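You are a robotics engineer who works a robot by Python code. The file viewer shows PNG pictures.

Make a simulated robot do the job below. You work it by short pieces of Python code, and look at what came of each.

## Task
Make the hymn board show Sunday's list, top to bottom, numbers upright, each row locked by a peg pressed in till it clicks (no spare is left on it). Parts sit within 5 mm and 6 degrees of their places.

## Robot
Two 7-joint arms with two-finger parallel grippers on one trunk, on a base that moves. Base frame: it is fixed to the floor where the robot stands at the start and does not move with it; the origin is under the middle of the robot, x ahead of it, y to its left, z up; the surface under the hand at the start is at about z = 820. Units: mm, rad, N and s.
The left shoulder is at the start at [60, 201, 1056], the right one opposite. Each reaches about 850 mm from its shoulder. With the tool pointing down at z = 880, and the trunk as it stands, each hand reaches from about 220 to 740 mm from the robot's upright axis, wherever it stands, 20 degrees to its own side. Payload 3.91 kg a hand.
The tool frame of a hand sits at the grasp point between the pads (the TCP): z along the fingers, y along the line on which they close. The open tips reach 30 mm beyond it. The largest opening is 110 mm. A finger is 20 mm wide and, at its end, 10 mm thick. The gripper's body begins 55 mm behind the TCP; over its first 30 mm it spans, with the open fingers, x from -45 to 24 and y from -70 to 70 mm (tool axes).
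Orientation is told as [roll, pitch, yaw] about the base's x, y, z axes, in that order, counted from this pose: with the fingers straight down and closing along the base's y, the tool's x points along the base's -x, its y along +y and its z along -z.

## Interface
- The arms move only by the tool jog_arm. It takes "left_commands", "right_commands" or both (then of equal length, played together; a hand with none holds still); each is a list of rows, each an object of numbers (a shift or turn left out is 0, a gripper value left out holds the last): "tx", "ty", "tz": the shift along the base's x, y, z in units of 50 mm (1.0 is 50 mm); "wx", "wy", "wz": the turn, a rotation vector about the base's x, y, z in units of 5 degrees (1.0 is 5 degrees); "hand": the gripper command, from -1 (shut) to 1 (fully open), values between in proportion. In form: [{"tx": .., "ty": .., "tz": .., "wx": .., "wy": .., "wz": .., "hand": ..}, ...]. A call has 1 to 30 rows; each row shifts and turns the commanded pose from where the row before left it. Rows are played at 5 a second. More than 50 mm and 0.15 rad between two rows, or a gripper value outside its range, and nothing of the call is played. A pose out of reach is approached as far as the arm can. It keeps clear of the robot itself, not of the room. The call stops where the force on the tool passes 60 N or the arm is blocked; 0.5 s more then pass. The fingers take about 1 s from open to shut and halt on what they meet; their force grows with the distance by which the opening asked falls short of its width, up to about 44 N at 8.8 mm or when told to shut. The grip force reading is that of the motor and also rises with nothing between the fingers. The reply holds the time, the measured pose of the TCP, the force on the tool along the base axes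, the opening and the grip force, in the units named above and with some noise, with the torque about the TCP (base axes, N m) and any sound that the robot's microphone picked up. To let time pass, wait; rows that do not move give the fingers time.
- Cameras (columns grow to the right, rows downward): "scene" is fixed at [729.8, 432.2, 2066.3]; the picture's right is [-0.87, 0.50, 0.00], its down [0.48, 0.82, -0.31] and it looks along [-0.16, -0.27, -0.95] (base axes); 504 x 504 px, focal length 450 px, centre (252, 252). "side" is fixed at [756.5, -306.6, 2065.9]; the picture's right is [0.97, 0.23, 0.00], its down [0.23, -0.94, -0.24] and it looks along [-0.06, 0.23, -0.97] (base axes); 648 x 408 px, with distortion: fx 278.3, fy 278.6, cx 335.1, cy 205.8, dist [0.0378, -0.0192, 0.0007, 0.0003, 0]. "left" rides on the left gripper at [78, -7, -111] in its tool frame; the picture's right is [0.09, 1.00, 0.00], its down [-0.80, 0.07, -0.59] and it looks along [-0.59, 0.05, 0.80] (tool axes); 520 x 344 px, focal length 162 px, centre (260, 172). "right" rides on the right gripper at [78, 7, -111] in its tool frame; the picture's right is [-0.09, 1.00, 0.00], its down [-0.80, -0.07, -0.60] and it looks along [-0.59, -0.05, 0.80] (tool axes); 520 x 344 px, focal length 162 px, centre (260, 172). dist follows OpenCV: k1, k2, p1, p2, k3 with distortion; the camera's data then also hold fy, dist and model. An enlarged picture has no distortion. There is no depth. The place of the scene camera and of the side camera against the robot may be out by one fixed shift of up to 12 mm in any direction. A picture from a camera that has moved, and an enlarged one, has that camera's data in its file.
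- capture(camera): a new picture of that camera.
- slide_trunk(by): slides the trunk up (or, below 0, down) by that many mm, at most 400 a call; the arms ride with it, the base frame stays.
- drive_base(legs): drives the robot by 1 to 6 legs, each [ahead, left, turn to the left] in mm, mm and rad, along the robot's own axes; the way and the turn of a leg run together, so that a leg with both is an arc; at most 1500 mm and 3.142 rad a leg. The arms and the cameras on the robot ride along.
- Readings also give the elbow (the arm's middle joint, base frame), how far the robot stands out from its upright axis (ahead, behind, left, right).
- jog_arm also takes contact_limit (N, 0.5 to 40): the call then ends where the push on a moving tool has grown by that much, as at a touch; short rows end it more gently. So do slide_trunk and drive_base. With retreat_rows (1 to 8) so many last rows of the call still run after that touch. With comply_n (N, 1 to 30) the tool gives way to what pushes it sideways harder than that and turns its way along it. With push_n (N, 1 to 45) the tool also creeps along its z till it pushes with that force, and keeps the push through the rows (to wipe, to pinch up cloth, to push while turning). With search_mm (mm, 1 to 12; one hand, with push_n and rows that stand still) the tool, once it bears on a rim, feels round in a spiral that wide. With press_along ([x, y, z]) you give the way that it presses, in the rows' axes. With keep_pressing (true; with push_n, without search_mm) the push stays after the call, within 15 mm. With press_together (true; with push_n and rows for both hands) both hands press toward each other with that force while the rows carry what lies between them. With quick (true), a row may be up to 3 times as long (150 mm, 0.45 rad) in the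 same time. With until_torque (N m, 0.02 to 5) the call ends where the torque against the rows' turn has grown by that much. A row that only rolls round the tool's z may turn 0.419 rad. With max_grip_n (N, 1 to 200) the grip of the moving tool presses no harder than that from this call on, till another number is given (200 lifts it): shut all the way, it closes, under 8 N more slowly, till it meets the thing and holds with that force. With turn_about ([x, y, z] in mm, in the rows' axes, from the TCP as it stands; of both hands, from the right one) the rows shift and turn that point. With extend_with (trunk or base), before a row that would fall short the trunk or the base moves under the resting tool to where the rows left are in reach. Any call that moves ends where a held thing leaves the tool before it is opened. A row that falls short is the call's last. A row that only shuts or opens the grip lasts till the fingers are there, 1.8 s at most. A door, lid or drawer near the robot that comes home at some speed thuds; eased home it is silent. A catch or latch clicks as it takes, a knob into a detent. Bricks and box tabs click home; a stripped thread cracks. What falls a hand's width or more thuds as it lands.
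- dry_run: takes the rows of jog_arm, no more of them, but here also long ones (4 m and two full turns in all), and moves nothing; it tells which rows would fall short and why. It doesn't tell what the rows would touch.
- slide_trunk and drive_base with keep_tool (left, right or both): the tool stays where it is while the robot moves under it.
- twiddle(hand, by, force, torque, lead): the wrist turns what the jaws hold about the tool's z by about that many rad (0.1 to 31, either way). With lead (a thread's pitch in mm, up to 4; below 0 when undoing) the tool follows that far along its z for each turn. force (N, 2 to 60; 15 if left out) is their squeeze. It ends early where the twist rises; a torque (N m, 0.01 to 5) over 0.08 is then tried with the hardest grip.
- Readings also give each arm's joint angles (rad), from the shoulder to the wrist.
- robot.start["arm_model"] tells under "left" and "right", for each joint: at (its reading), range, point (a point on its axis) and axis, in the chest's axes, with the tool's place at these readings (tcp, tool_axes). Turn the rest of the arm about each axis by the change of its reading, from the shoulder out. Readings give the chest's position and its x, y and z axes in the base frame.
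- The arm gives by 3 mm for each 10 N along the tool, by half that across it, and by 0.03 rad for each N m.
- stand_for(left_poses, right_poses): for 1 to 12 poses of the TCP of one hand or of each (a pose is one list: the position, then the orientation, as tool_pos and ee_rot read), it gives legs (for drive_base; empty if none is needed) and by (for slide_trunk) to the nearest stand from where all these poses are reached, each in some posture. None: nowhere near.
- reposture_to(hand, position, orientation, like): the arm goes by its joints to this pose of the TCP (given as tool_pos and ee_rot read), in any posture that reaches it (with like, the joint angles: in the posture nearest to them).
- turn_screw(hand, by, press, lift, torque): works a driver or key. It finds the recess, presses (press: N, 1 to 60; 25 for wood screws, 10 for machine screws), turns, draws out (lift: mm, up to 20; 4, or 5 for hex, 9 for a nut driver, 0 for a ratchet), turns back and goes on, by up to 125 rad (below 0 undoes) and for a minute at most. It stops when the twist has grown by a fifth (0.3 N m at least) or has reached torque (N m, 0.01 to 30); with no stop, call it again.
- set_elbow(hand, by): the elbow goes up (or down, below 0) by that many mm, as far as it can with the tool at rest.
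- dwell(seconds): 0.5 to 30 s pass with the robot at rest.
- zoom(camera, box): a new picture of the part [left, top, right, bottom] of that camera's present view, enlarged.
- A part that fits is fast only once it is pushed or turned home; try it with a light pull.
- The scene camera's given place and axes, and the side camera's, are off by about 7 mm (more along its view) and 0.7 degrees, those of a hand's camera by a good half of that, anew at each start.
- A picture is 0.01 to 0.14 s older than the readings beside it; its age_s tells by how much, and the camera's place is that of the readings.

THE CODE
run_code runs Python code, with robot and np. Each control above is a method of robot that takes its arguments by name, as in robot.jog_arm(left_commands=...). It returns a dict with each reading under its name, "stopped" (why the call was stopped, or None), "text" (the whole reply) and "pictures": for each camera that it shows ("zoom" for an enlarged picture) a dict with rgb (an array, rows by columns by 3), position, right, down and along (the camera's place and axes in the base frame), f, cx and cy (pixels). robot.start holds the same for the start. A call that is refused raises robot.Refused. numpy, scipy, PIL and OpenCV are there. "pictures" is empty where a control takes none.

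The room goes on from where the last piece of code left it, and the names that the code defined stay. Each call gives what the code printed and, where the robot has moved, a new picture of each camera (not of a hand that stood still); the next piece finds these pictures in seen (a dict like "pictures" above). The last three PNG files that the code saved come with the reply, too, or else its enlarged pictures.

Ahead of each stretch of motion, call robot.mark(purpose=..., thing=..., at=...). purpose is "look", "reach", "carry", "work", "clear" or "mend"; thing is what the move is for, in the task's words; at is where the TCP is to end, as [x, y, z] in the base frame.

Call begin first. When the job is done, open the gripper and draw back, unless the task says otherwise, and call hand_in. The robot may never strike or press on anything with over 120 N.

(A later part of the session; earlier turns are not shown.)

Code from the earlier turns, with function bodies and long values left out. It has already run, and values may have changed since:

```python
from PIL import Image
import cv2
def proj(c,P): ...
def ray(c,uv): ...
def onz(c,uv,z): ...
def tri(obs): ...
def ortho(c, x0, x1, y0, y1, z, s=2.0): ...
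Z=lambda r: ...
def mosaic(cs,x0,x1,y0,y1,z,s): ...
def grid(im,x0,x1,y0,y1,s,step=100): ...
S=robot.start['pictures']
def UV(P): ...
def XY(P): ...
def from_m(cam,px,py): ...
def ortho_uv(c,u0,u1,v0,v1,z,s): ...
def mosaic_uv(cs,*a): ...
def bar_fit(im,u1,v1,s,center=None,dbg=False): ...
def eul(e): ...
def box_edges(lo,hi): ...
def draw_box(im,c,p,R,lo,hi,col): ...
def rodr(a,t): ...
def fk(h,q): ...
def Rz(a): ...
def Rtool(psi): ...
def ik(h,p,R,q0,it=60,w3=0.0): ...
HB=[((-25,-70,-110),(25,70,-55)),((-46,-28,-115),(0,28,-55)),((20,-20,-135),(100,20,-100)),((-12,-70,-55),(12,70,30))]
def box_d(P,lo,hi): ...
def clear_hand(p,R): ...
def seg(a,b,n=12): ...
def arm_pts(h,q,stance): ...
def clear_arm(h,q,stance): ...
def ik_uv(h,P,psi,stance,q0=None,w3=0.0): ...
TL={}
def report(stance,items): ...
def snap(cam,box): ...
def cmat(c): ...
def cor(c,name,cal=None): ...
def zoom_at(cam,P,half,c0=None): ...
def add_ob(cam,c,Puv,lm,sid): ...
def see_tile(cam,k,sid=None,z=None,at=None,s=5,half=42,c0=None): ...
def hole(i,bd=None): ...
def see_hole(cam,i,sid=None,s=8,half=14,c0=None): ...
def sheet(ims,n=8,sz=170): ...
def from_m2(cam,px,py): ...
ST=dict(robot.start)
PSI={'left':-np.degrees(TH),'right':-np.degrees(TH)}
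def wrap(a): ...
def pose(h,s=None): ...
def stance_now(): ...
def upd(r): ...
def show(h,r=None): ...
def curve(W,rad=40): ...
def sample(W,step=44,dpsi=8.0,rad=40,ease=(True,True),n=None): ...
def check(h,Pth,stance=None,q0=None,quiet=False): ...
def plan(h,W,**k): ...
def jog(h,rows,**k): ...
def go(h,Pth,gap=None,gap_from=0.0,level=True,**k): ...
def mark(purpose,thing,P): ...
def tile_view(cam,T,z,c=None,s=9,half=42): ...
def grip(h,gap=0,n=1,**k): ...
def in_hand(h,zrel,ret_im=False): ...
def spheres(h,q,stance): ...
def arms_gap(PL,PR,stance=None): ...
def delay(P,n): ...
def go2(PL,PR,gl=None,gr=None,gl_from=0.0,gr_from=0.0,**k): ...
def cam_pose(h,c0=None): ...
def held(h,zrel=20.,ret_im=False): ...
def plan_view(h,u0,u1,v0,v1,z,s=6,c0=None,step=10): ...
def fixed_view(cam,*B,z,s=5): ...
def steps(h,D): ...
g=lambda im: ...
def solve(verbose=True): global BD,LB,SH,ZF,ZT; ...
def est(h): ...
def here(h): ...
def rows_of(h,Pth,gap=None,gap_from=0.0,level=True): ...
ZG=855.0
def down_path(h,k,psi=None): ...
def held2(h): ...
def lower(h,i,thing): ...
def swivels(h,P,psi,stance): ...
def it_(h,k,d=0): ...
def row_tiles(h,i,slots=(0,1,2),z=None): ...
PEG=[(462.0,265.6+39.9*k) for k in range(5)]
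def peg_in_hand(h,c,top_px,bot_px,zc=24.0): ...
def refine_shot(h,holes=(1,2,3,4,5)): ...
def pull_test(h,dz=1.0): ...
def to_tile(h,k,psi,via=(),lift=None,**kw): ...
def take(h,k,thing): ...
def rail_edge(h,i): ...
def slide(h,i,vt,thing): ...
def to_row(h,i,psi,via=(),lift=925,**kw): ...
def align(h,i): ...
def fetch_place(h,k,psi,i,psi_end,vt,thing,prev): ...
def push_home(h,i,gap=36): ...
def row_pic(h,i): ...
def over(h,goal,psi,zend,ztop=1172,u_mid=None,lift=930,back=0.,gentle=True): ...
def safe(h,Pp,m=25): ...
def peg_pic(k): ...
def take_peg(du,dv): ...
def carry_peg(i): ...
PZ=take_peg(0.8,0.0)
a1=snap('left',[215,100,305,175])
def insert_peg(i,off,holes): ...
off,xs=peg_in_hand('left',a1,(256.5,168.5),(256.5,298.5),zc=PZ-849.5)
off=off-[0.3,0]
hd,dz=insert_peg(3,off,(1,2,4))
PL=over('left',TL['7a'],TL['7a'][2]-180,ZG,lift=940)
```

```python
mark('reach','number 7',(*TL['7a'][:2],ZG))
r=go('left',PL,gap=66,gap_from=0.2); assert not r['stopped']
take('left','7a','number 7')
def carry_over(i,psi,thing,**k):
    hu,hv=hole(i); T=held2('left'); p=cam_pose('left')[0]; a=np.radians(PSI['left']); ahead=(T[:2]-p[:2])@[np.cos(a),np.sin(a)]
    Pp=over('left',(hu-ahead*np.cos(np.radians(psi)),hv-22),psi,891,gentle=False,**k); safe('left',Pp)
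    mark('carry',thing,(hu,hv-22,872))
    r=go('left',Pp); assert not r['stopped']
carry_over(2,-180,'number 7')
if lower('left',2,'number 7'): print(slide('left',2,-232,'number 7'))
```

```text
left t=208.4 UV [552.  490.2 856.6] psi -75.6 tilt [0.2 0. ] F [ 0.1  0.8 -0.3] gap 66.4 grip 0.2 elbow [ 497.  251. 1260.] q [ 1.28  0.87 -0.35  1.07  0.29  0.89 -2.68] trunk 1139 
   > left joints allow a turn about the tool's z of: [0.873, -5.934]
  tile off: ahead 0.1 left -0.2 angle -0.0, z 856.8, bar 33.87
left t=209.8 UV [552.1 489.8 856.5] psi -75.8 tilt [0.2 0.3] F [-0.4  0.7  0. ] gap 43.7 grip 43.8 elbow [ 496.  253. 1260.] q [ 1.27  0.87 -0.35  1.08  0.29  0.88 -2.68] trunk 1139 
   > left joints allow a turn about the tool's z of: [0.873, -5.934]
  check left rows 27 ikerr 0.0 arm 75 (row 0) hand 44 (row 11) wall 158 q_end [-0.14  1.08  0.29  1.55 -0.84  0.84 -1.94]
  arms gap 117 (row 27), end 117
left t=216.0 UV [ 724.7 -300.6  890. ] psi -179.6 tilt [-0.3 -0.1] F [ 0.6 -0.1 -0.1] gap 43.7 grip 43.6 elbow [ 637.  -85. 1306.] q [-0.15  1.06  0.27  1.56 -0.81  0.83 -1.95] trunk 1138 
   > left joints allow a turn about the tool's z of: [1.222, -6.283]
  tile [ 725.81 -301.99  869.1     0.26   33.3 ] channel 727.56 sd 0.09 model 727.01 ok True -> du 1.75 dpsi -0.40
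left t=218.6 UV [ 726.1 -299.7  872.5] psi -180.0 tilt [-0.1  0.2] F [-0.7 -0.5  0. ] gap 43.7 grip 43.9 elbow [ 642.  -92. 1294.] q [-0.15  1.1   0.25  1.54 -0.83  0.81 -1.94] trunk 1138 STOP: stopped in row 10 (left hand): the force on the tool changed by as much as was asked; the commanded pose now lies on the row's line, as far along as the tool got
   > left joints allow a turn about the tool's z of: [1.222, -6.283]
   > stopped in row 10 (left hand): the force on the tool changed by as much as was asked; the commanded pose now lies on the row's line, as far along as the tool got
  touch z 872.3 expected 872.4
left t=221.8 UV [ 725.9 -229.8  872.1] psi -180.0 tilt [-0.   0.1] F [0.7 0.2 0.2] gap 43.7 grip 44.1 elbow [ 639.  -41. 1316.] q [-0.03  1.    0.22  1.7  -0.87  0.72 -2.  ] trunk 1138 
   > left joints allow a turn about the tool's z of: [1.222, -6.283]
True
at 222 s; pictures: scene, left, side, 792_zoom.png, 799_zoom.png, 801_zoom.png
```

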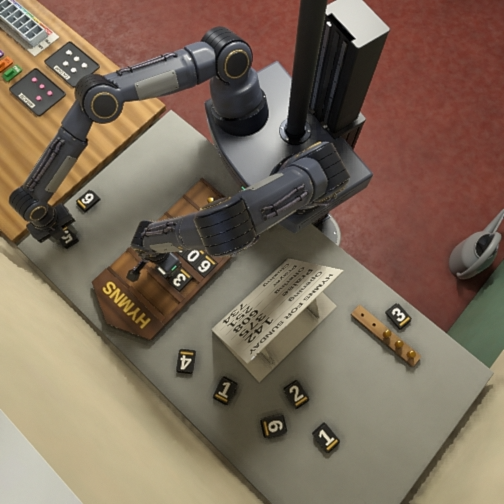

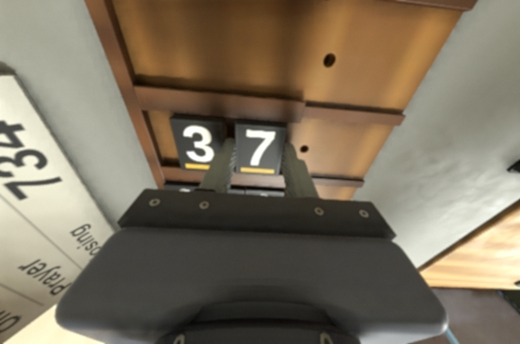

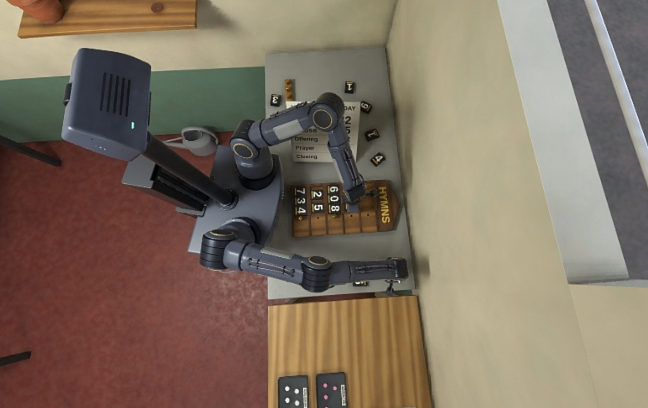

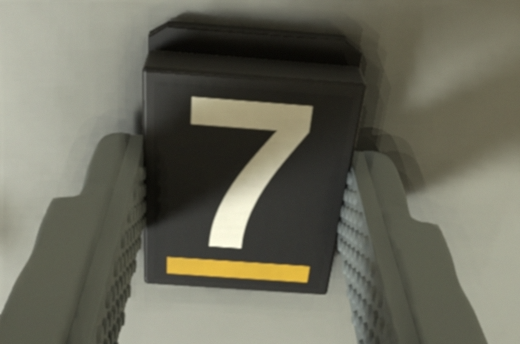

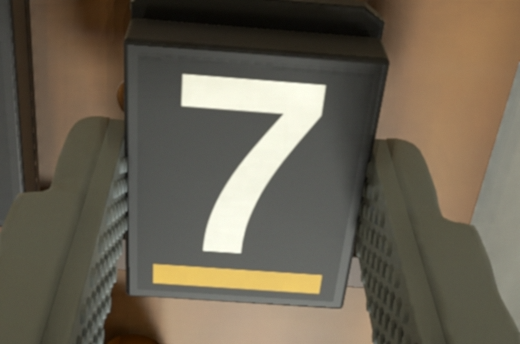

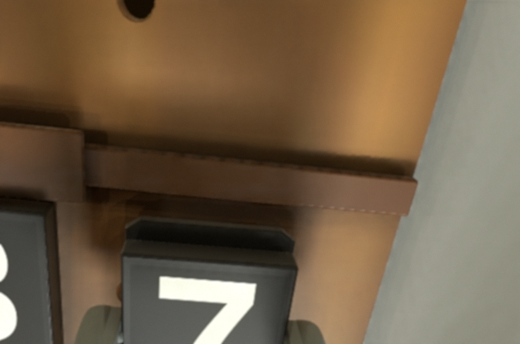

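```python
mark('clear','number 7',(727,-232,925))
r=grip('left',50)
PL=over('left',(PEG[2][0]+0.8,PEG[2][1]),-50,905,gentle=False)
PR=delay(to_row('right',2,0,rad=25),5)
for h,Pp in (('left',PL),('right',PR)):
    o,_=check(h,Pp); assert o[:,0].max()<1 and o[:,1:].min()>25
assert arms_gap(PL,PR)>30
mark('carry','number 5',(hole(2)[0],-299,872))
r=go2(PL,PR,gl=36,gl_from=0.25); assert not r['stopped']
if lower('right',2,'number 5') and slide('right',2,-260,'number 5'):
    print(push_home('right',2)); row_pic('right',2)
print(cam_pose('left')[:2],PEG[2]); Image.fromarray(peg_pic(2)).save('t1.png')
```

```text
left t=222.6 UV [ 726.7 -231.   872.6] psi -180.0 tilt [-0.1  0.2] F [0.4 0.5 0. ] gap 49.7 grip 0.2 elbow [ 637.  -42. 1313.] q [-0.03  1.    0.22  1.7  -0.87  0.72 -2.  ] trunk 1138 
   > left joints allow a turn about the tool's z of: [1.222, -6.283]
  check left rows 23 ikerr 0.0 arm 118 (row 18) hand 44 (row 15) wall 157 q_end [ 1.06  0.49 -0.61  1.85  0.5   0.58 -2.57]
  check right rows 19 ikerr 0.0 arm 293 (row 19) hand 233 (row 19) wall 51 q_end [-0.56  1.14 -0.18  1.44 -0.22  0.74  0.4 ]
  arms gap 178 (row 0), end 274
left t=228.4 UV [464.9 347.1 905.6] psi -50.4 tilt [-0.1 -0.1] F [-0.1  0.  -0.4] gap 35.8 grip 0.1 elbow [ 478.  177. 1374.] q [ 1.07  0.47 -0.58  1.85  0.47  0.57 -2.54] trunk 1137 
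right t=228.4 UV [ 726.7 -300.6  894.4] psi 0.1 tilt [-0.1 -0.2] F [-0.6 -0.3  0. ] gap 43.9 grip 44.3 elbow [ 526. -380. 1328.] q [-0.56  1.13 -0.19  1.45 -0.21  0.74  0.39] trunk 1137 
   > left joints allow a turn about the tool's z of: [1.571, -6.109]
   > right joints allow a turn about the tool's z of: [3.316, -3.84]
  tile [ 726.22 -300.1   874.23    0.25   33.58] channel 727.17 sd 0.16 model 727.01 ok True -> du 0.94 dpsi -0.40
right t=230.4 UV [ 726.6 -300.   871.2] psi -0.5 tilt [-0.2 -0.2] F [-0.3  0.4  0.4] gap 43.9 grip 43.8 elbow [ 538. -378. 1315.] q [-0.55  1.18 -0.19  1.43 -0.21  0.71  0.4 ] trunk 1137 STOP: stopped in row 8 (right hand): the force on the tool changed by as much as was asked; the commanded pose now lies on the row's line, as far along as the tool got
   > right joints allow a turn about the tool's z of: [3.316, -3.84]
   > stopped in row 8 (right hand): the force on the tool changed by as much as was asked; the commanded pose now lies on the row's line, as far along as the tool got
  touch z 870.9 expected 871.1
right t=232.4 UV [ 728.  -261.2  871.1] psi -0.5 tilt [-0.1 -0.2] F [ 0.2 -1.7  2.6] gap 43.9 grip 44.0 elbow [ 537. -353. 1309.] q [-0.62  1.23 -0.18  1.38 -0.19  0.74  0.46] trunk 1137 
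   > right joints allow a turn about the tool's z of: [3.316, -4.014]
right t=233.2 UV [ 727.4 -260.7  870.6] psi -0.5 tilt [-0.2 -0.2] F [ 0.4 -0.   1.3] gap 49.8 grip 0.0 elbow [ 536. -352. 1306.] q [-0.62  1.23 -0.18  1.38 -0.19  0.74  0.46] trunk 1137 
   > right joints allow a turn about the tool's z of: [3.316, -4.014]
right t=235.5 UV [ 727.8 -316.4  873.2] psi -0.4 tilt [ 0.2 -0.2] F [-0.4 -0.1  0.4] gap 35.4 grip 0.1 elbow [ 538. -387. 1316.] q [-0.52  1.16 -0.2   1.45 -0.22  0.7   0.37] trunk 1137 
   > right joints allow a turn about the tool's z of: [3.491, -3.84]
right t=238.6 UV [ 729.2 -291.7  874.1] psi -0.4 tilt [ 0.2 -0.2] F [-1.2 -2.  -0.9] gap 35.6 grip 0.0 elbow [ 537. -373. 1314.] q [-0.57  1.18 -0.19  1.42 -0.2   0.72  0.41] trunk 1137 STOP: stopped in row 13 (right hand): the force on the tool changed by as much as was asked; the commanded pose now lies on the row's line, as far along as the tool got
   > right joints allow a turn about the tool's z of: [3.316, -4.014]
   > stopped in row 13 (right hand): the force on the tool changed by as much as was asked; the commanded pose now lies on the row's line, as far along as the tool got
  pushed to -292.0, expected -293.2
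True
(array([463.948, 346.056, 905.342]), np.float64(-50.37068094116498)) (462.0, 345.40000000000003)
at 239 s; pictures: scene, right, left, side, row.png, t1.png
```

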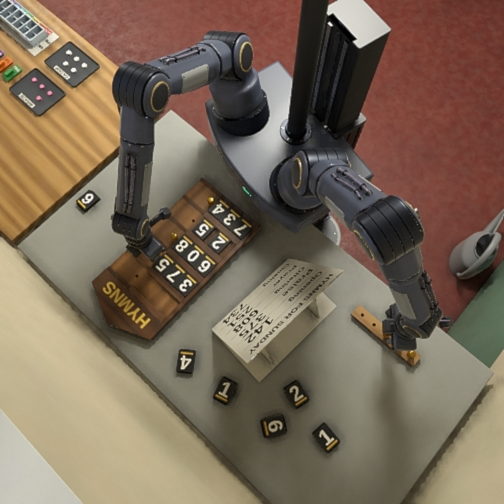

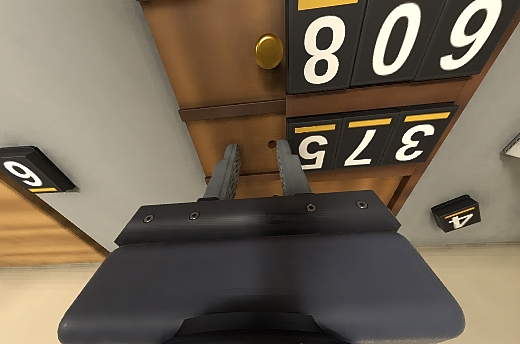

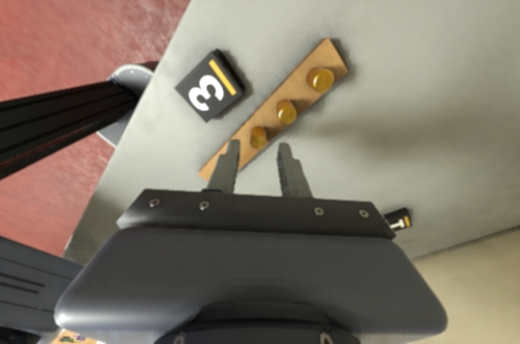

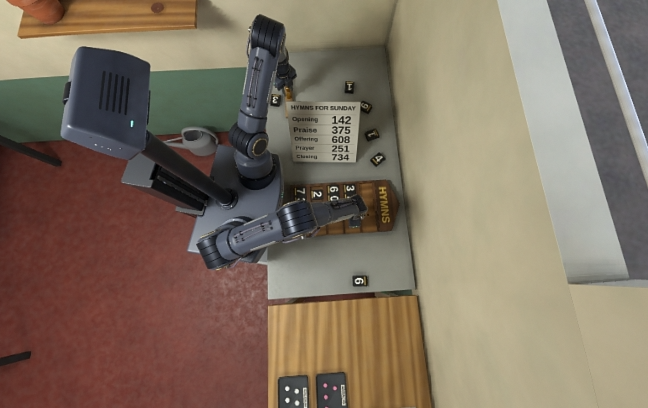

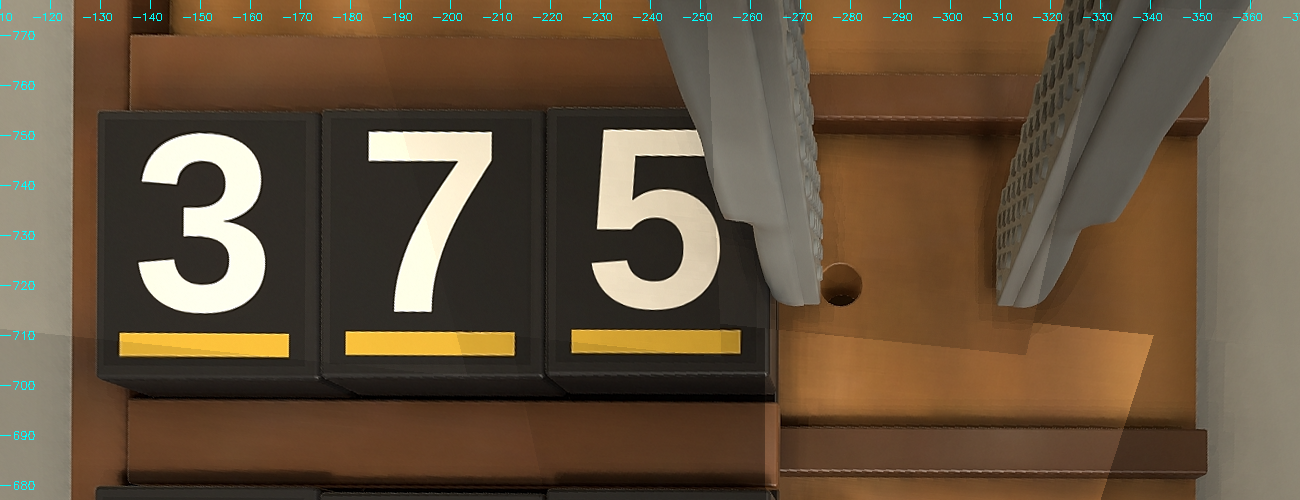

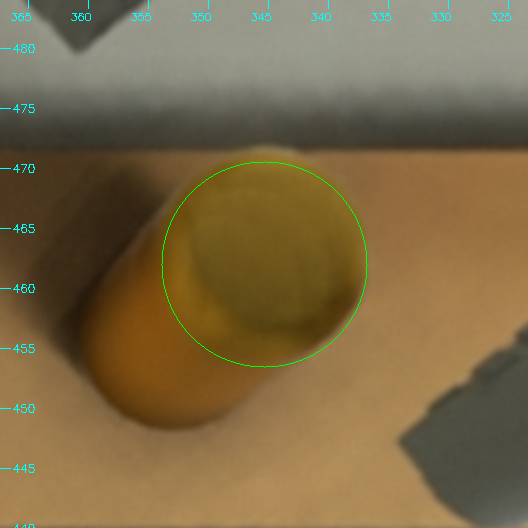

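```python
p=here('right'); PR=plan('right',[(p[0],p[1]-7,935,0),(640,-545,990,0)],rad=25)
p=here('left'); PL=plan('left',[(p[0]-0.8,p[1]-0.9,890,p[3]),(p[0]-0.8,p[1]-0.9,873,p[3])],step=14,rad=6)
check('right',PR)
mark('reach','peg',(*PEG[2],873))
r=go2(PL,PR,gr=110,gr_from=0.4); assert not r['stopped']
z1=here('left')[2]; r=grip('left'); assert 14<ST['left_finger_gap']<19; PZ=(z1+here('left')[2])/2; print(PZ)
carry_peg(2)
a1=snap('left',[215,100,305,175])
Image.fromarray(cv2.resize(g(a1['rgb']),None,fx=2,fy=2,interpolation=cv2.INTER_CUBIC)).save('t1.png')
```

```text
check right rows 10 ikerr 0.0 arm 277 (row 0) hand 223 (row 0) wall 209 q_end [-0.17  0.59 -0.26  1.77 -0.29  0.8  -0.08]
left t=241.1 UV [464.7 346.8 873.4] psi -50.4 tilt [-0.1 -0.1] F [ 0.7 -0.3 -0.2] gap 35.8 grip 0.1 elbow [ 483.  197. 1354.] q [ 1.13  0.56 -0.51  1.84  0.53  0.5  -2.59] trunk 1137 
right t=241.1 UV [ 639.1 -543.5  989.9] psi 0.2 tilt [ 0.  -0.3] F [-0.1  0.4  0. ] gap 109.7 grip 0.0 elbow [ 415. -528. 1414.] q [-0.18  0.58 -0.26  1.78 -0.3   0.79 -0.08] trunk 1137 
   > left joints allow a turn about the tool's z of: [1.571, -6.109]
   > right joints allow a turn about the tool's z of: [4.189, -3.316]
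left t=241.8 UV [463.1 346.4 873.8] psi -50.4 tilt [-0.2 -0.1] F [-1.1  0.2 -0.6] gap 16.4 grip 43.9 elbow [ 482.  197. 1350.] q [ 1.13  0.56 -0.51  1.84  0.52  0.51 -2.59] trunk 1137 
   > left joints allow a turn about the tool's z of: [1.571, -6.109]
872.9016796216409
  check left rows 27 ikerr 0.0 arm 117 (row 7) hand 40 (row 10) wall 187 q_end [-0.12  1.01  0.27  1.6  -0.8   0.83 -0.42]
  arms gap 150 (row 26), end 150
left t=248.4 UV [ 727.2 -276.4  904.1] psi -90.1 tilt [ 0.1 -0.2] F [-0.4  0.2 -0.3] gap 16.4 grip 44.4 elbow [ 635.  -60. 1317.] q [-0.09  1.01  0.3   1.61 -0.84  0.84 -0.39] trunk 1137 
   > left joints allow a turn about the tool's z of: [2.793, -4.712]
at 248 s; pictures: scene, right, left, side, t1.png
```

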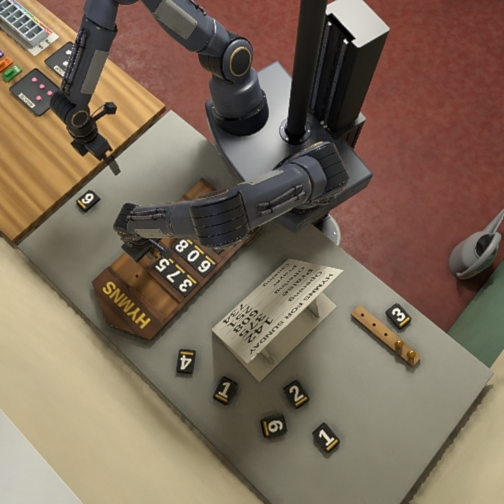

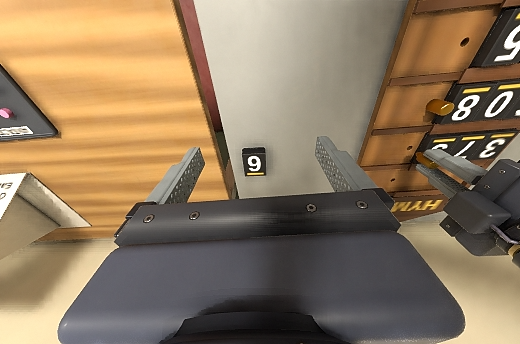

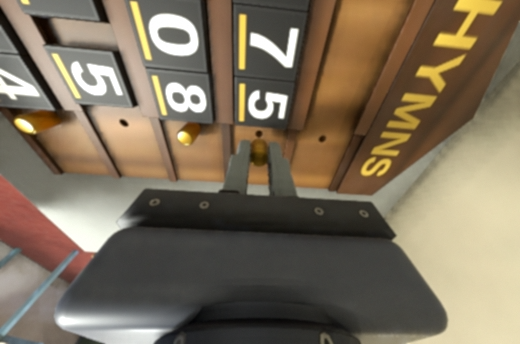

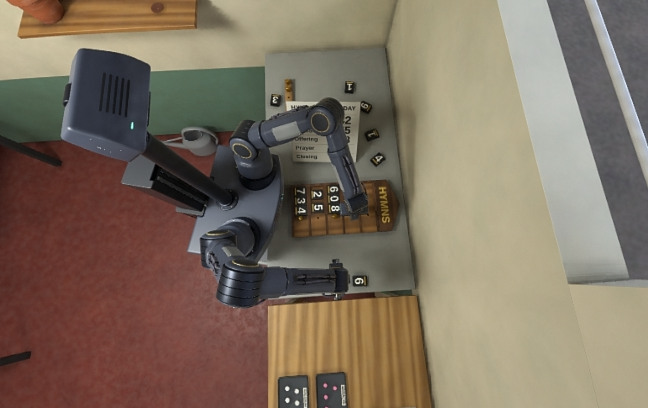

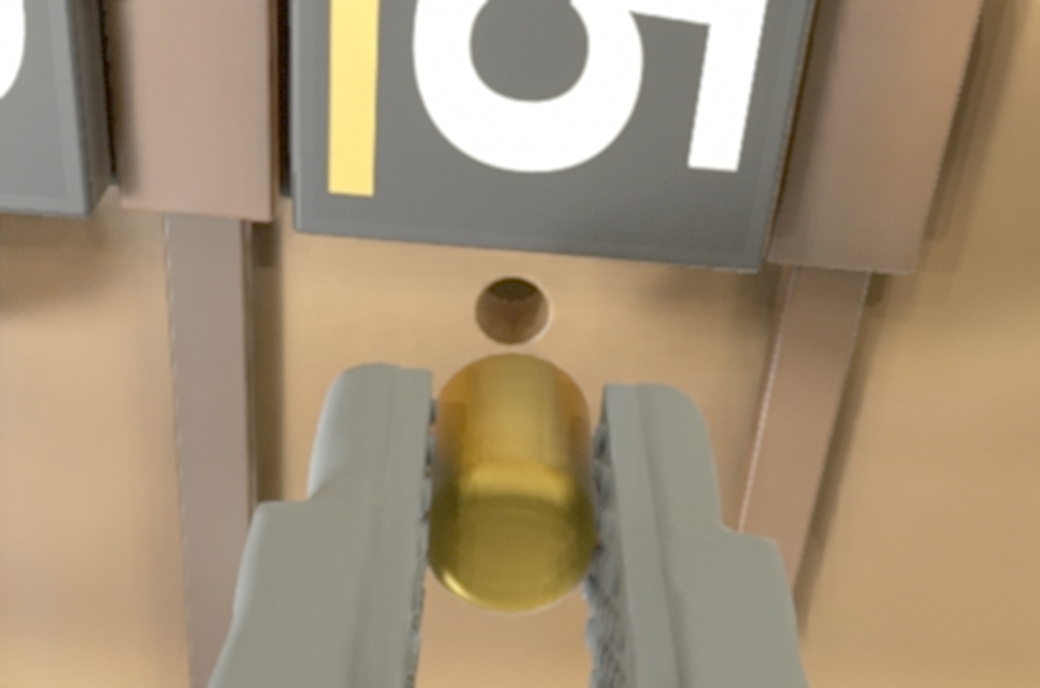

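```python
off,xs=peg_in_hand('left',a1,(256.5,176.5),(256.5,306.5),zc=PZ-849.5); print(off,xs); off=off-[0.4,0]
hd,dz=insert_peg(2,off,(1,4))
if hd and abs(dz)<1.5: pull_test('left')
Image.fromarray(zoom_at('right',[*hole(2),845],25)['rgb']).save('t1.png')
```

```text
[0.892 0.149] [np.float64(1.5920817457110292), np.float64(0.19095633855305394)]
  2 holes, shift [-1.15 -1.03 -0.58]
  pin off [0.27 0.22]
left t=249.2 UV [ 726.9 -277.3  884.9] psi -90.1 tilt [ 0.1 -0.2] F [ 0.1  0.2 -1.3] gap 16.4 grip 44.2 elbow [ 639.  -66. 1309.] q [-0.09  1.04  0.28  1.61 -0.86  0.81 -0.38] trunk 1137 
   > left joints allow a turn about the tool's z of: [2.793, -4.712]
  2 holes, shift [ 0.05 -0.49  0.21]
  pin off [-0.39 -0.1 ] z 885.5
left t=252.4 UV [ 727.6 -277.   873.5] psi -90.0 tilt [-0.1  0.4] F [-1.5  1.6  0.6] gap 16.4 grip 44.2 elbow [ 642.  -69. 1299.] q [-0.1   1.07  0.26  1.59 -0.87  0.79 -0.38] trunk 1137 STOP: stopped in row 13 (left hand): the force on the tool changed by as much as was asked; the commanded pose now lies on the row's line, as far along as the tool got
   > left joints allow a turn about the tool's z of: [2.793, -4.712]
   > heard: snap
   > stopped in row 13 (left hand): the force on the tool changed by as much as was asked; the commanded pose now lies on the row's line, as far along as the tool got
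  z 873.3 seat 872.6 heard snap
left t=253.2 UV [ 727.5 -276.8  873.5] psi -90.0 tilt [0.1 0.2] F [ 1.9  1.  -3.9] gap 16.4 grip 44.5 elbow [ 646.  -73. 1302.] q [-0.1   1.07  0.26  1.6  -0.87  0.79 -0.37] trunk 1137 
   > left joints allow a turn about the tool's z of: [2.793, -4.712]
  pull: mean force [ 1.4  1.4 -3.1] rose 0.2 None
at 253 s; pictures: scene, left, side, t1.png
```

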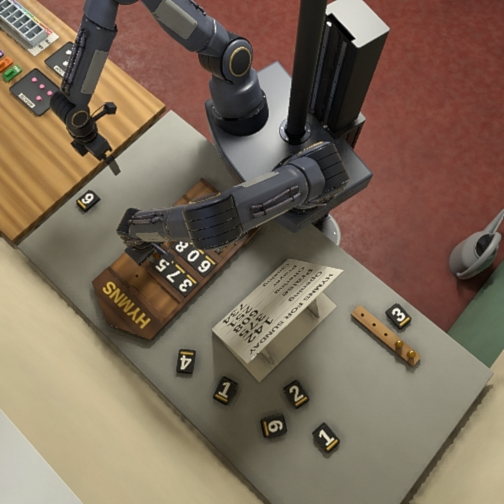

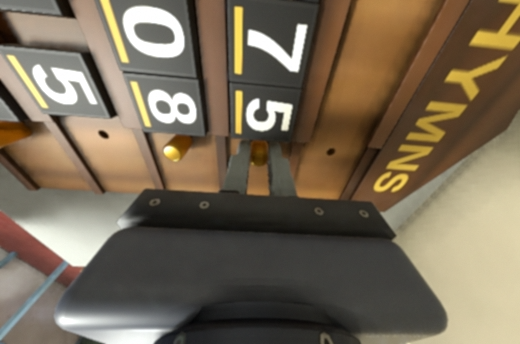

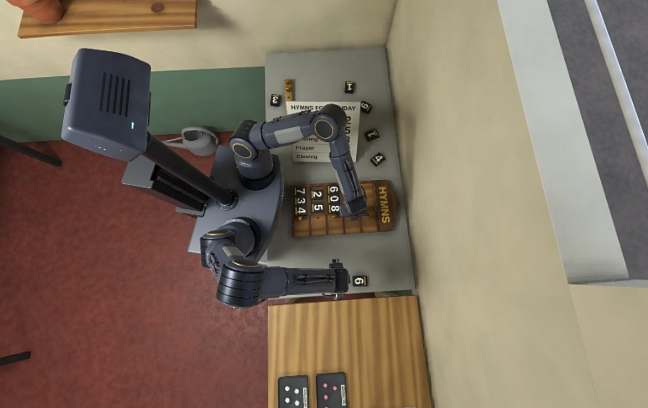

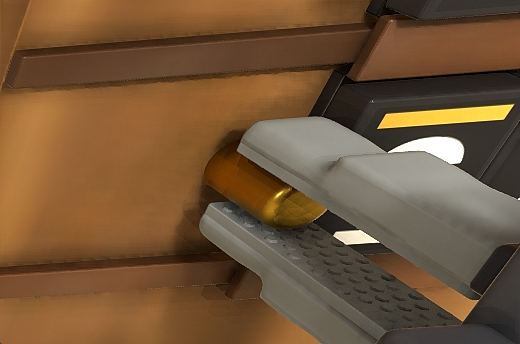

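```python
mark('clear','peg',(*hole(2),930))
r=grip('left',27)
PL=over('left',TL['1b'],TL['1b'][2],ZG,lift=940); safe('left',PL,30)
mark('reach','number 1',(*TL['1b'][:2],ZG))
r=go('left',PL,gap=66,gap_from=0.2); assert not r['stopped']
print('arm clearance now %.0f'%clear_arm('left',np.array(ST['left_joint angles']),stance_now()))
take('left','1b','number 1')
carry_over(4,0,'number 1')
if lower('left',4,'number 1') and slide('left',4,-260,'number 1'):
    print(push_home('left',4)); row_pic('left',4)
```

```text
left t=254.4 UV [ 727.  -277.3  873.9] psi -90.2 tilt [-0.1  0.2] F [-0.5 -0.   0. ] gap 27.5 grip 0.1 elbow [ 646.  -73. 1302.] q [-0.1   1.07  0.26  1.6  -0.87  0.79 -0.37] trunk 1137 
   > left joints allow a turn about the tool's z of: [2.793, -4.712]
  check left rows 26 ikerr 0.0 arm 42 (row 26) hand 50 (row 14) wall 139 q_end [ 1.11  1.04  0.23  0.78 -0.43  1.07 -2.34]
  arms gap 153 (row 1), end 293
left t=260.6 UV [772.7 391.8 855.6] psi -98.6 tilt [ 0.3 -0.2] F [0.  0.1 0.3] gap 66.3 grip 0.1 elbow [ 549.  233. 1216.] q [ 1.1   1.02  0.2   0.8  -0.4   1.05 -2.35] trunk 1137 
   > left joints allow a turn about the tool's z of: [0.698, -5.76]
arm clearance now 46
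  tile off: ahead -0.0 left 0.9 angle -0.1, z 855.3, bar 33.60
left t=261.9 UV [772.9 392.3 855.5] psi -98.5 tilt [ 0.1 -0.2] F [-1.   1.1  0.4] gap 43.6 grip 43.4 elbow [ 549.  235. 1217.] q [ 1.1   1.02  0.2   0.8  -0.4   1.06 -2.35] trunk 1137 
   > left joints allow a turn about the tool's z of: [0.698, -5.76]
  check left rows 26 ikerr 0.0 arm 43 (row 0) hand 44 (row 10) wall 138 q_end [-0.36  0.98  0.25  1.99 -0.98  0.63  1.7 ]
  arms gap 101 (row 24), end 111
left t=268.3 UV [ 572.9 -299.6  891.8] psi -0.1 tilt [0.1 0.3] F [ 0.3  0.3 -1.1] gap 43.6 grip 43.5 elbow [ 598. -123. 1350.] q [-0.36  0.98  0.26  2.   -1.    0.63  1.71] trunk 1137 
   > left joints allow a turn about the tool's z of: [4.887, -3.142]
  tile [ 573.35 -300.12  869.4    -0.29   33.69] channel 574.54 sd 0.09 model 575.15 ok True -> du 1.19 dpsi 0.14
left t=270.6 UV [ 574.7 -299.8  871. ] psi -0.1 tilt [0.1 0.3] F [ 0.3 -0.6 -0.1] gap 43.6 grip 44.2 elbow [ 606. -130. 1337.] q [-0.37  1.03  0.22  1.98 -1.03  0.58  1.74] trunk 1137 STOP: stopped in row 9 (left hand): the force on the tool changed by as much as was asked; the commanded pose now lies on the row's line, as far along as the tool got
   > left joints allow a turn about the tool's z of: [4.887, -3.142]
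   > stopped in row 9 (left hand): the force on the tool changed by as much as was asked; the commanded pose now lies on the row's line, as far along as the tool got
  touch z 871.0 expected 871.2
left t=272.7 UV [ 575.1 -260.5  872.8] psi -0.2 tilt [0.1 0.1] F [-0.5  0.1  1.7] gap 43.6 grip 43.8 elbow [ 600. -113. 1352.] q [-0.34  0.96  0.15  2.09 -1.09  0.51  1.75] trunk 1137 
   > left joints allow a turn about the tool's z of: [4.887, -3.316]
left t=273.5 UV [ 575.6 -260.1  872.3] psi -0.0 tilt [0.  0.2] F [-0.3 -0.9 -0.7] gap 49.5 grip 0.1 elbow [ 600. -111. 1351.] q [-0.34  0.97  0.15  2.09 -1.09  0.51  1.75] trunk 1137 
   > left joints allow a turn about the tool's z of: [4.887, -3.316]
left t=275.9 UV [ 575.2 -317.1  872.3] psi -0.0 tilt [0.  0.2] F [ 0.3  0.2 -0.9] gap 35.6 grip 0.1 elbow [ 602. -143. 1336.] q [-0.4   1.05  0.23  1.93 -1.    0.61  1.72] trunk 1138 
   > left joints allow a turn about the tool's z of: [4.887, -2.967]
left t=279.1 UV [ 575.1 -290.7  872.2] psi -0.3 tilt [0.  0.1] F [ 1.2 -2.3  0.8] gap 35.4 grip 0.1 elbow [ 599. -130. 1343.] q [-0.38  1.01  0.19  2.01 -1.03  0.56  1.73] trunk 1138 STOP: stopped in row 13 (left hand): the force on the tool changed by as much as was asked; the commanded pose now lies on the row's line, as far along as the tool got
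   > left joints allow a turn about the tool's z of: [4.887, -3.142]
   > stopped in row 13 (left hand): the force on the tool changed by as much as was asked; the commanded pose now lies on the row's line, as far along as the tool got
  pushed to -290.9, expected -292.8
True
at 279 s; pictures: scene, left, side, row.png
```

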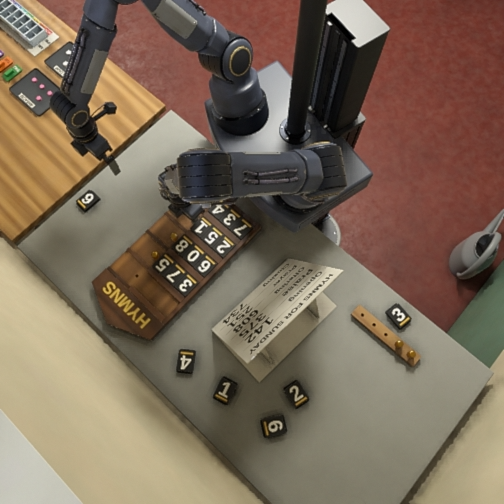

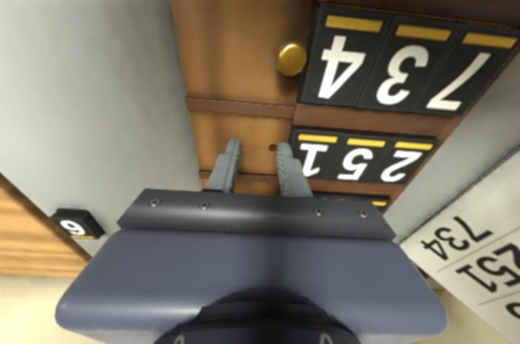

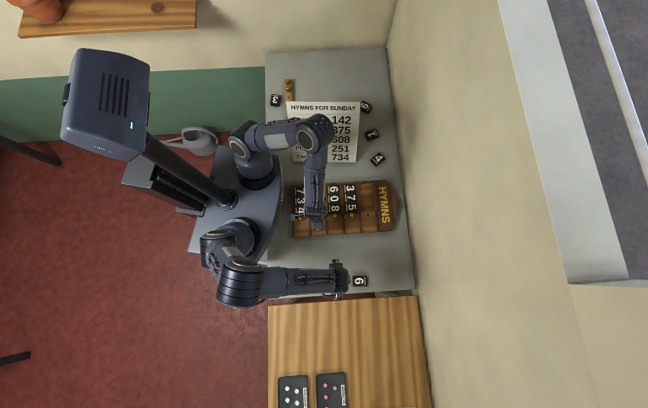

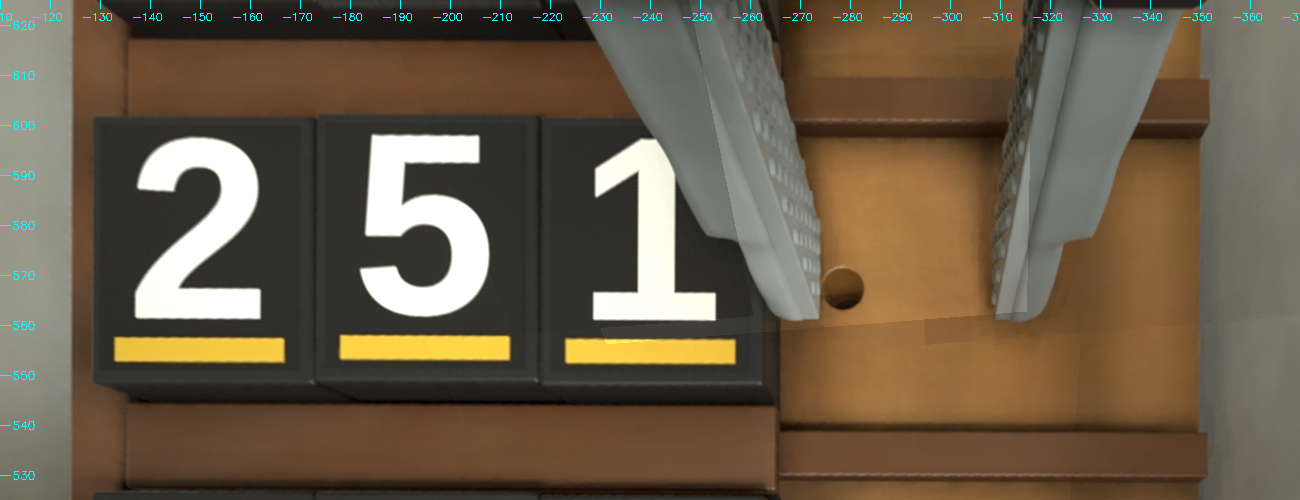

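```python
PL=over('left',(PEG[3][0]+0.5,PEG[3][1]-0.3),-50,905,back=7,gentle=False,u_mid=(590,510)); safe('left',PL)
mark('reach','peg',(*PEG[3],873))
r=go('left',PL,gap=36,gap_from=0.2); assert not r['stopped']
print(cam_pose('left')[:2],PEG[3]); Image.fromarray(peg_pic(3)).save('t1.png')
```

```text
check left rows 24 ikerr 0.0 arm 127 (row 24) hand 32 (row 16) wall 345 q_end [ 1.06  0.57 -0.68  1.7   0.58  0.69 -2.62]
  arms gap 108 (row 2), end 293
left t=284.4 UV [461.7 385.7 905.1] psi -50.0 tilt [-0.1  0.1] F [ 0.5 -0.6 -0.9] gap 35.8 grip 0.0 elbow [ 493.  192. 1352.] q [ 1.07  0.56 -0.66  1.7   0.56  0.68 -2.61] trunk 1138 
   > left joints allow a turn about the tool's z of: [1.396, -5.934]
(array([462.407, 386.061, 904.005]), np.float64(-50.0495767940933)) (462.0, 385.3)
at 284 s; pictures: scene, left, side, t1.png
```

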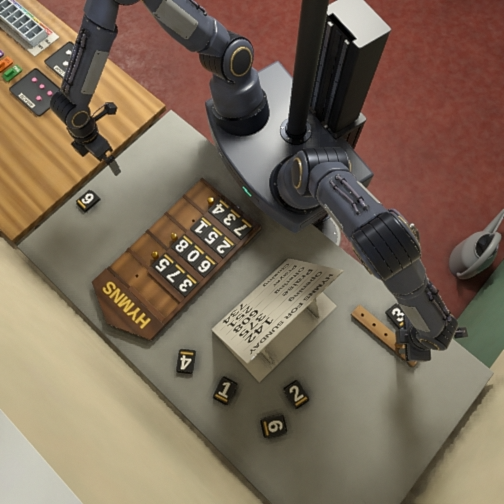

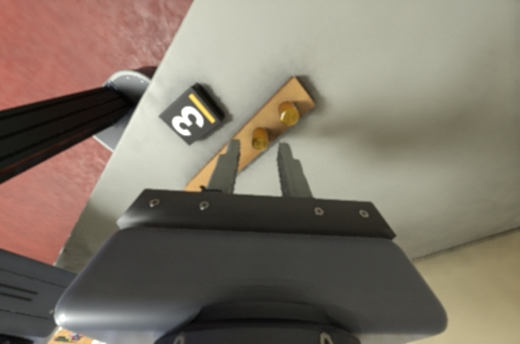

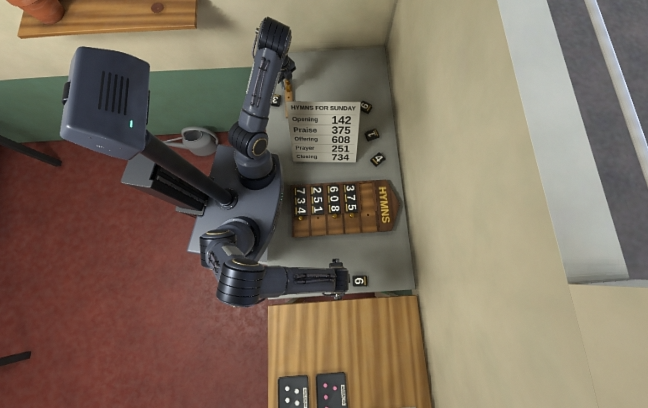

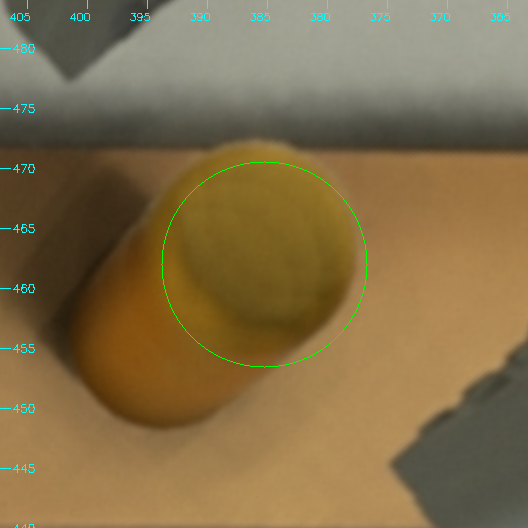

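```python
def carry_peg(i,u_mid=None):
    hu,hv=hole(i); mark('carry','peg',(hu,hv,873))
    Pp=over('left',(hu,hv-1),-90,908,lift=945,gentle=False,ztop=1182,u_mid=u_mid)
    Pp=np.vstack([Pp[:1],[Pp[0]+[0,0,4,0]],[Pp[0]+[0,0,12,0]],Pp[1:]]); assert Pp[3,2]>Pp[2,2]
    safe('left',Pp); r=go('left',Pp); assert not r['stopped']
PZ=take_peg(0.5,-0.3); print(PZ)
carry_peg(4,(510,590))
a1=snap('left',[215,100,305,175])
Image.fromarray(cv2.resize(g(a1['rgb']),None,fx=2,fy=2,interpolation=cv2.INTER_CUBIC)).save('t1.png')
print(row_tiles('left',4,(1,2)),see_hole('left',4)[0],see_hole('left',1)[0])
```

```text
left t=286.5 UV [462.9 384.8 873.6] psi -49.9 tilt [-0.1 -0.1] F [0.4 0.8 0.3] gap 35.8 grip 0.1 elbow [ 501.  203. 1329.] q [ 1.1   0.64 -0.63  1.69  0.63  0.63 -2.66] trunk 1138 
   > left joints allow a turn about the tool's z of: [1.571, -5.934]
left t=287.2 UV [463.3 384.7 873.7] psi -49.9 tilt [-0.1 -0.1] F [ 0.8 -1.   0.4] gap 16.3 grip 43.7 elbow [ 501.  203. 1329.] q [ 1.1   0.64 -0.63  1.69  0.63  0.63 -2.66] trunk 1138 
   > left joints allow a turn about the tool's z of: [1.571, -5.934]
873.0472024276017
  check left rows 27 ikerr 0.0 arm 115 (row 0) hand 44 (row 11) wall 323 q_end [-0.37  0.89  0.21  2.05 -0.91  0.6   0.05]
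  arms gap 142 (row 26), end 143
left t=293.7 UV [ 573.2 -279.8  907.7] psi -89.9 tilt [0.2 0. ] F [ 0.6  0.2 -0.5] gap 16.3 grip 44.1 elbow [ 584. -101. 1366.] q [-0.36  0.89  0.23  2.06 -0.95  0.61  0.09] trunk 1139 
   > left joints allow a turn about the tool's z of: [3.316, -4.712]
[array([-0.8, -0.3, -0.3, 33.9]), array([-1.7, -1.8, -0.3, 33.9])] [ 574.207 -276.509    9.371    0.063] [ 801.457 -277.847    8.906    0.127]
at 294 s; pictures: scene, left, side, t1.png
```

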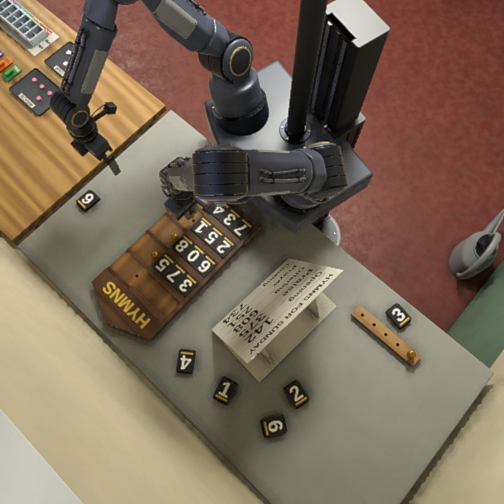

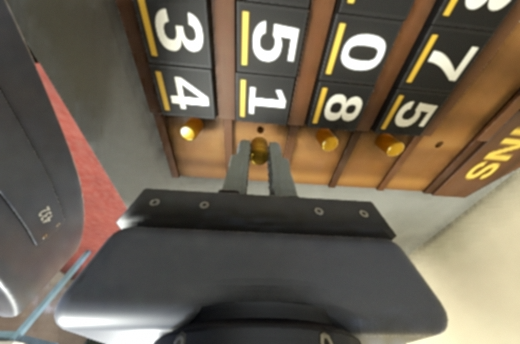

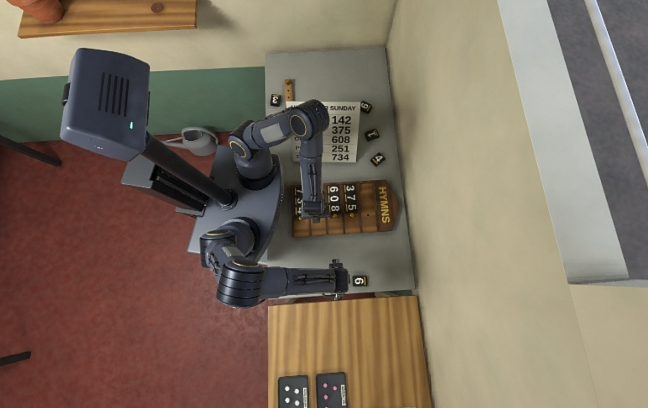

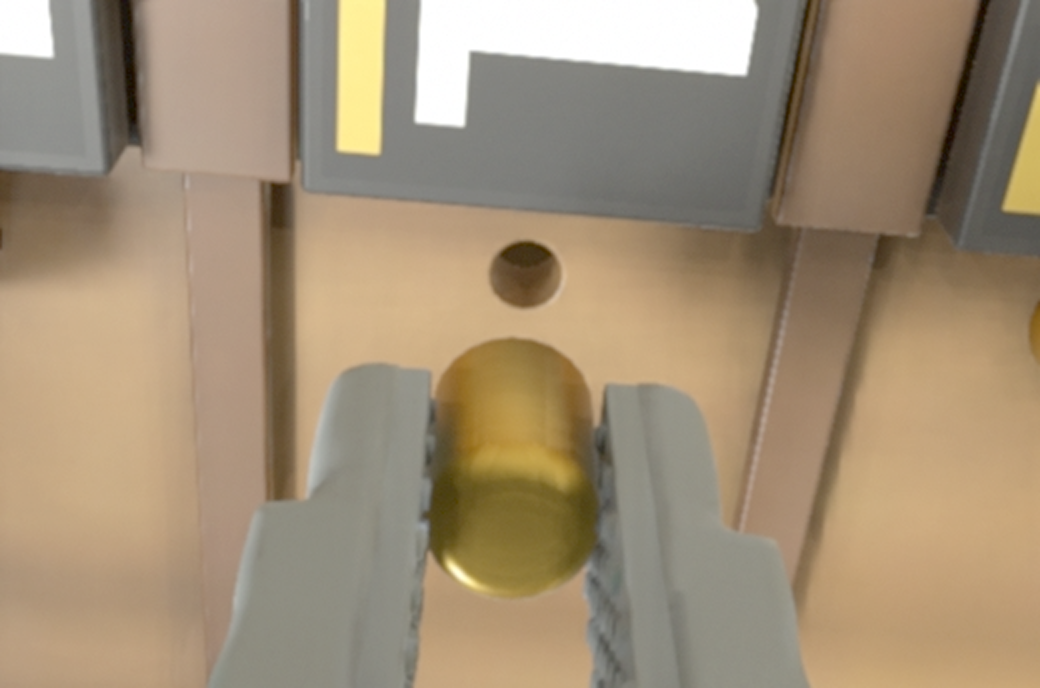

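```python
def insert_peg2(i,off,holes):
    hu,hv=hole(i); zs=PZ-0.0
    mark('work','peg',(hu,hv,zs))
    p,psi,R=refine_shot('left',holes); tip=p+R@np.r_[off,46]; d=np.array([hu,hv])-tip[:2]; print('  pin off',(-d).round(2)); assert np.abs(d).max()<5
    raw=see_hole('left',i)[0]; ref=row_tiles('left',i,(2,))[0][:2]+(hole(i)-raw[:2])*0.9
    H=p[2]-(zs+13.5)
    r=go('left',steps('left',[(d[0]*.7,d[1]*.7,-H*.4,0),(d[0]*.3,d[1]*.3,-H*.4,0),(0,0,-H*.2,0)]),level=False); assert not r['stopped']
    p,psi,R=cam_pose('left'); sh=ref-row_tiles('left',i,(2,))[0][:2]; tip=p+R@np.r_[off,46]; d=np.array([hu,hv])-tip[:2]-sh
    print('  pin off',(-d).round(2),'shot shift',sh,'z %.1f'%p[2]); assert np.abs(d).max()<3
    r=go('left',steps('left',[(d[0],d[1],-1,0)]+[(0,0,-2,0)]*4+[(0,0,-1.2,0)]*11),level=False,contact_limit=14)
    z=here('left')[2]; print('  z %.1f seat %.1f heard %s'%(z,zs,r.get('heard')))
    return r.get('heard'),z-zs
off,xs=peg_in_hand('left',a1,(256.5,169),(256.5,299),zc=PZ-849.5); print(off,xs); off=off-[0.7,0]
hd,dz=insert_peg2(4,off,(4,1))
if hd and abs(dz)<1.5: pull_test('left')
Image.fromarray(zoom_at('right',[*hole(4),845],25)['rgb']).save('t1.png')
```

```text
[2.581 0.016] [np.float64(3.2340555604278443), np.float64(1.9286048948066927)]
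  2 holes, shift [ 0.82 -0.94  0.14]
  pin off [-1.52 -1.04]
left t=294.7 UV [ 576.7 -279.3  886.8] psi -89.9 tilt [0.2 0. ] F [-0.1 -0.6 -0.9] gap 16.3 grip 44.1 elbow [ 591. -112. 1362.] q [-0.37  0.95  0.18  2.05 -1.    0.55  0.13] trunk 1139 
   > left joints allow a turn about the tool's z of: [3.316, -4.712]
  pin off [0.67 0.52] shot shift [ 0.147 -0.076] z 887.1
left t=297.9 UV [ 576.  -278.4  872.8] psi -89.9 tilt [0.2 0. ] F [ 0.2  0.2 -1.9] gap 16.3 grip 44.3 elbow [ 593. -126. 1350.] q [-0.38  0.98  0.15  2.05 -1.03  0.52  0.16] trunk 1138 STOP: stopped in row 14 (left hand): the force on the tool changed by as much as was asked; the commanded pose now lies on the row's line, as far along as the tool got
   > left joints allow a turn about the tool's z of: [3.316, -4.712]
   > heard: snap
   > stopped in row 14 (left hand): the force on the tool changed by as much as was asked; the commanded pose now lies on the row's line, as far along as the tool got
  z 872.8 seat 873.0 heard snap
left t=298.7 UV [ 576.  -278.4  872.8] psi -89.9 tilt [0.2 0. ] F [ 0.5 -0.5 -2.1] gap 16.3 grip 44.1 elbow [ 593. -126. 1350.] q [-0.38  0.99  0.15  2.05 -1.03  0.52  0.16] trunk 1139 
   > left joints allow a turn about the tool's z of: [3.316, -4.712]
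  pull: mean force [-0.2 -0.2 -1.8] rose 0.0 None
at 299 s; pictures: scene, left, side, t1.png
```

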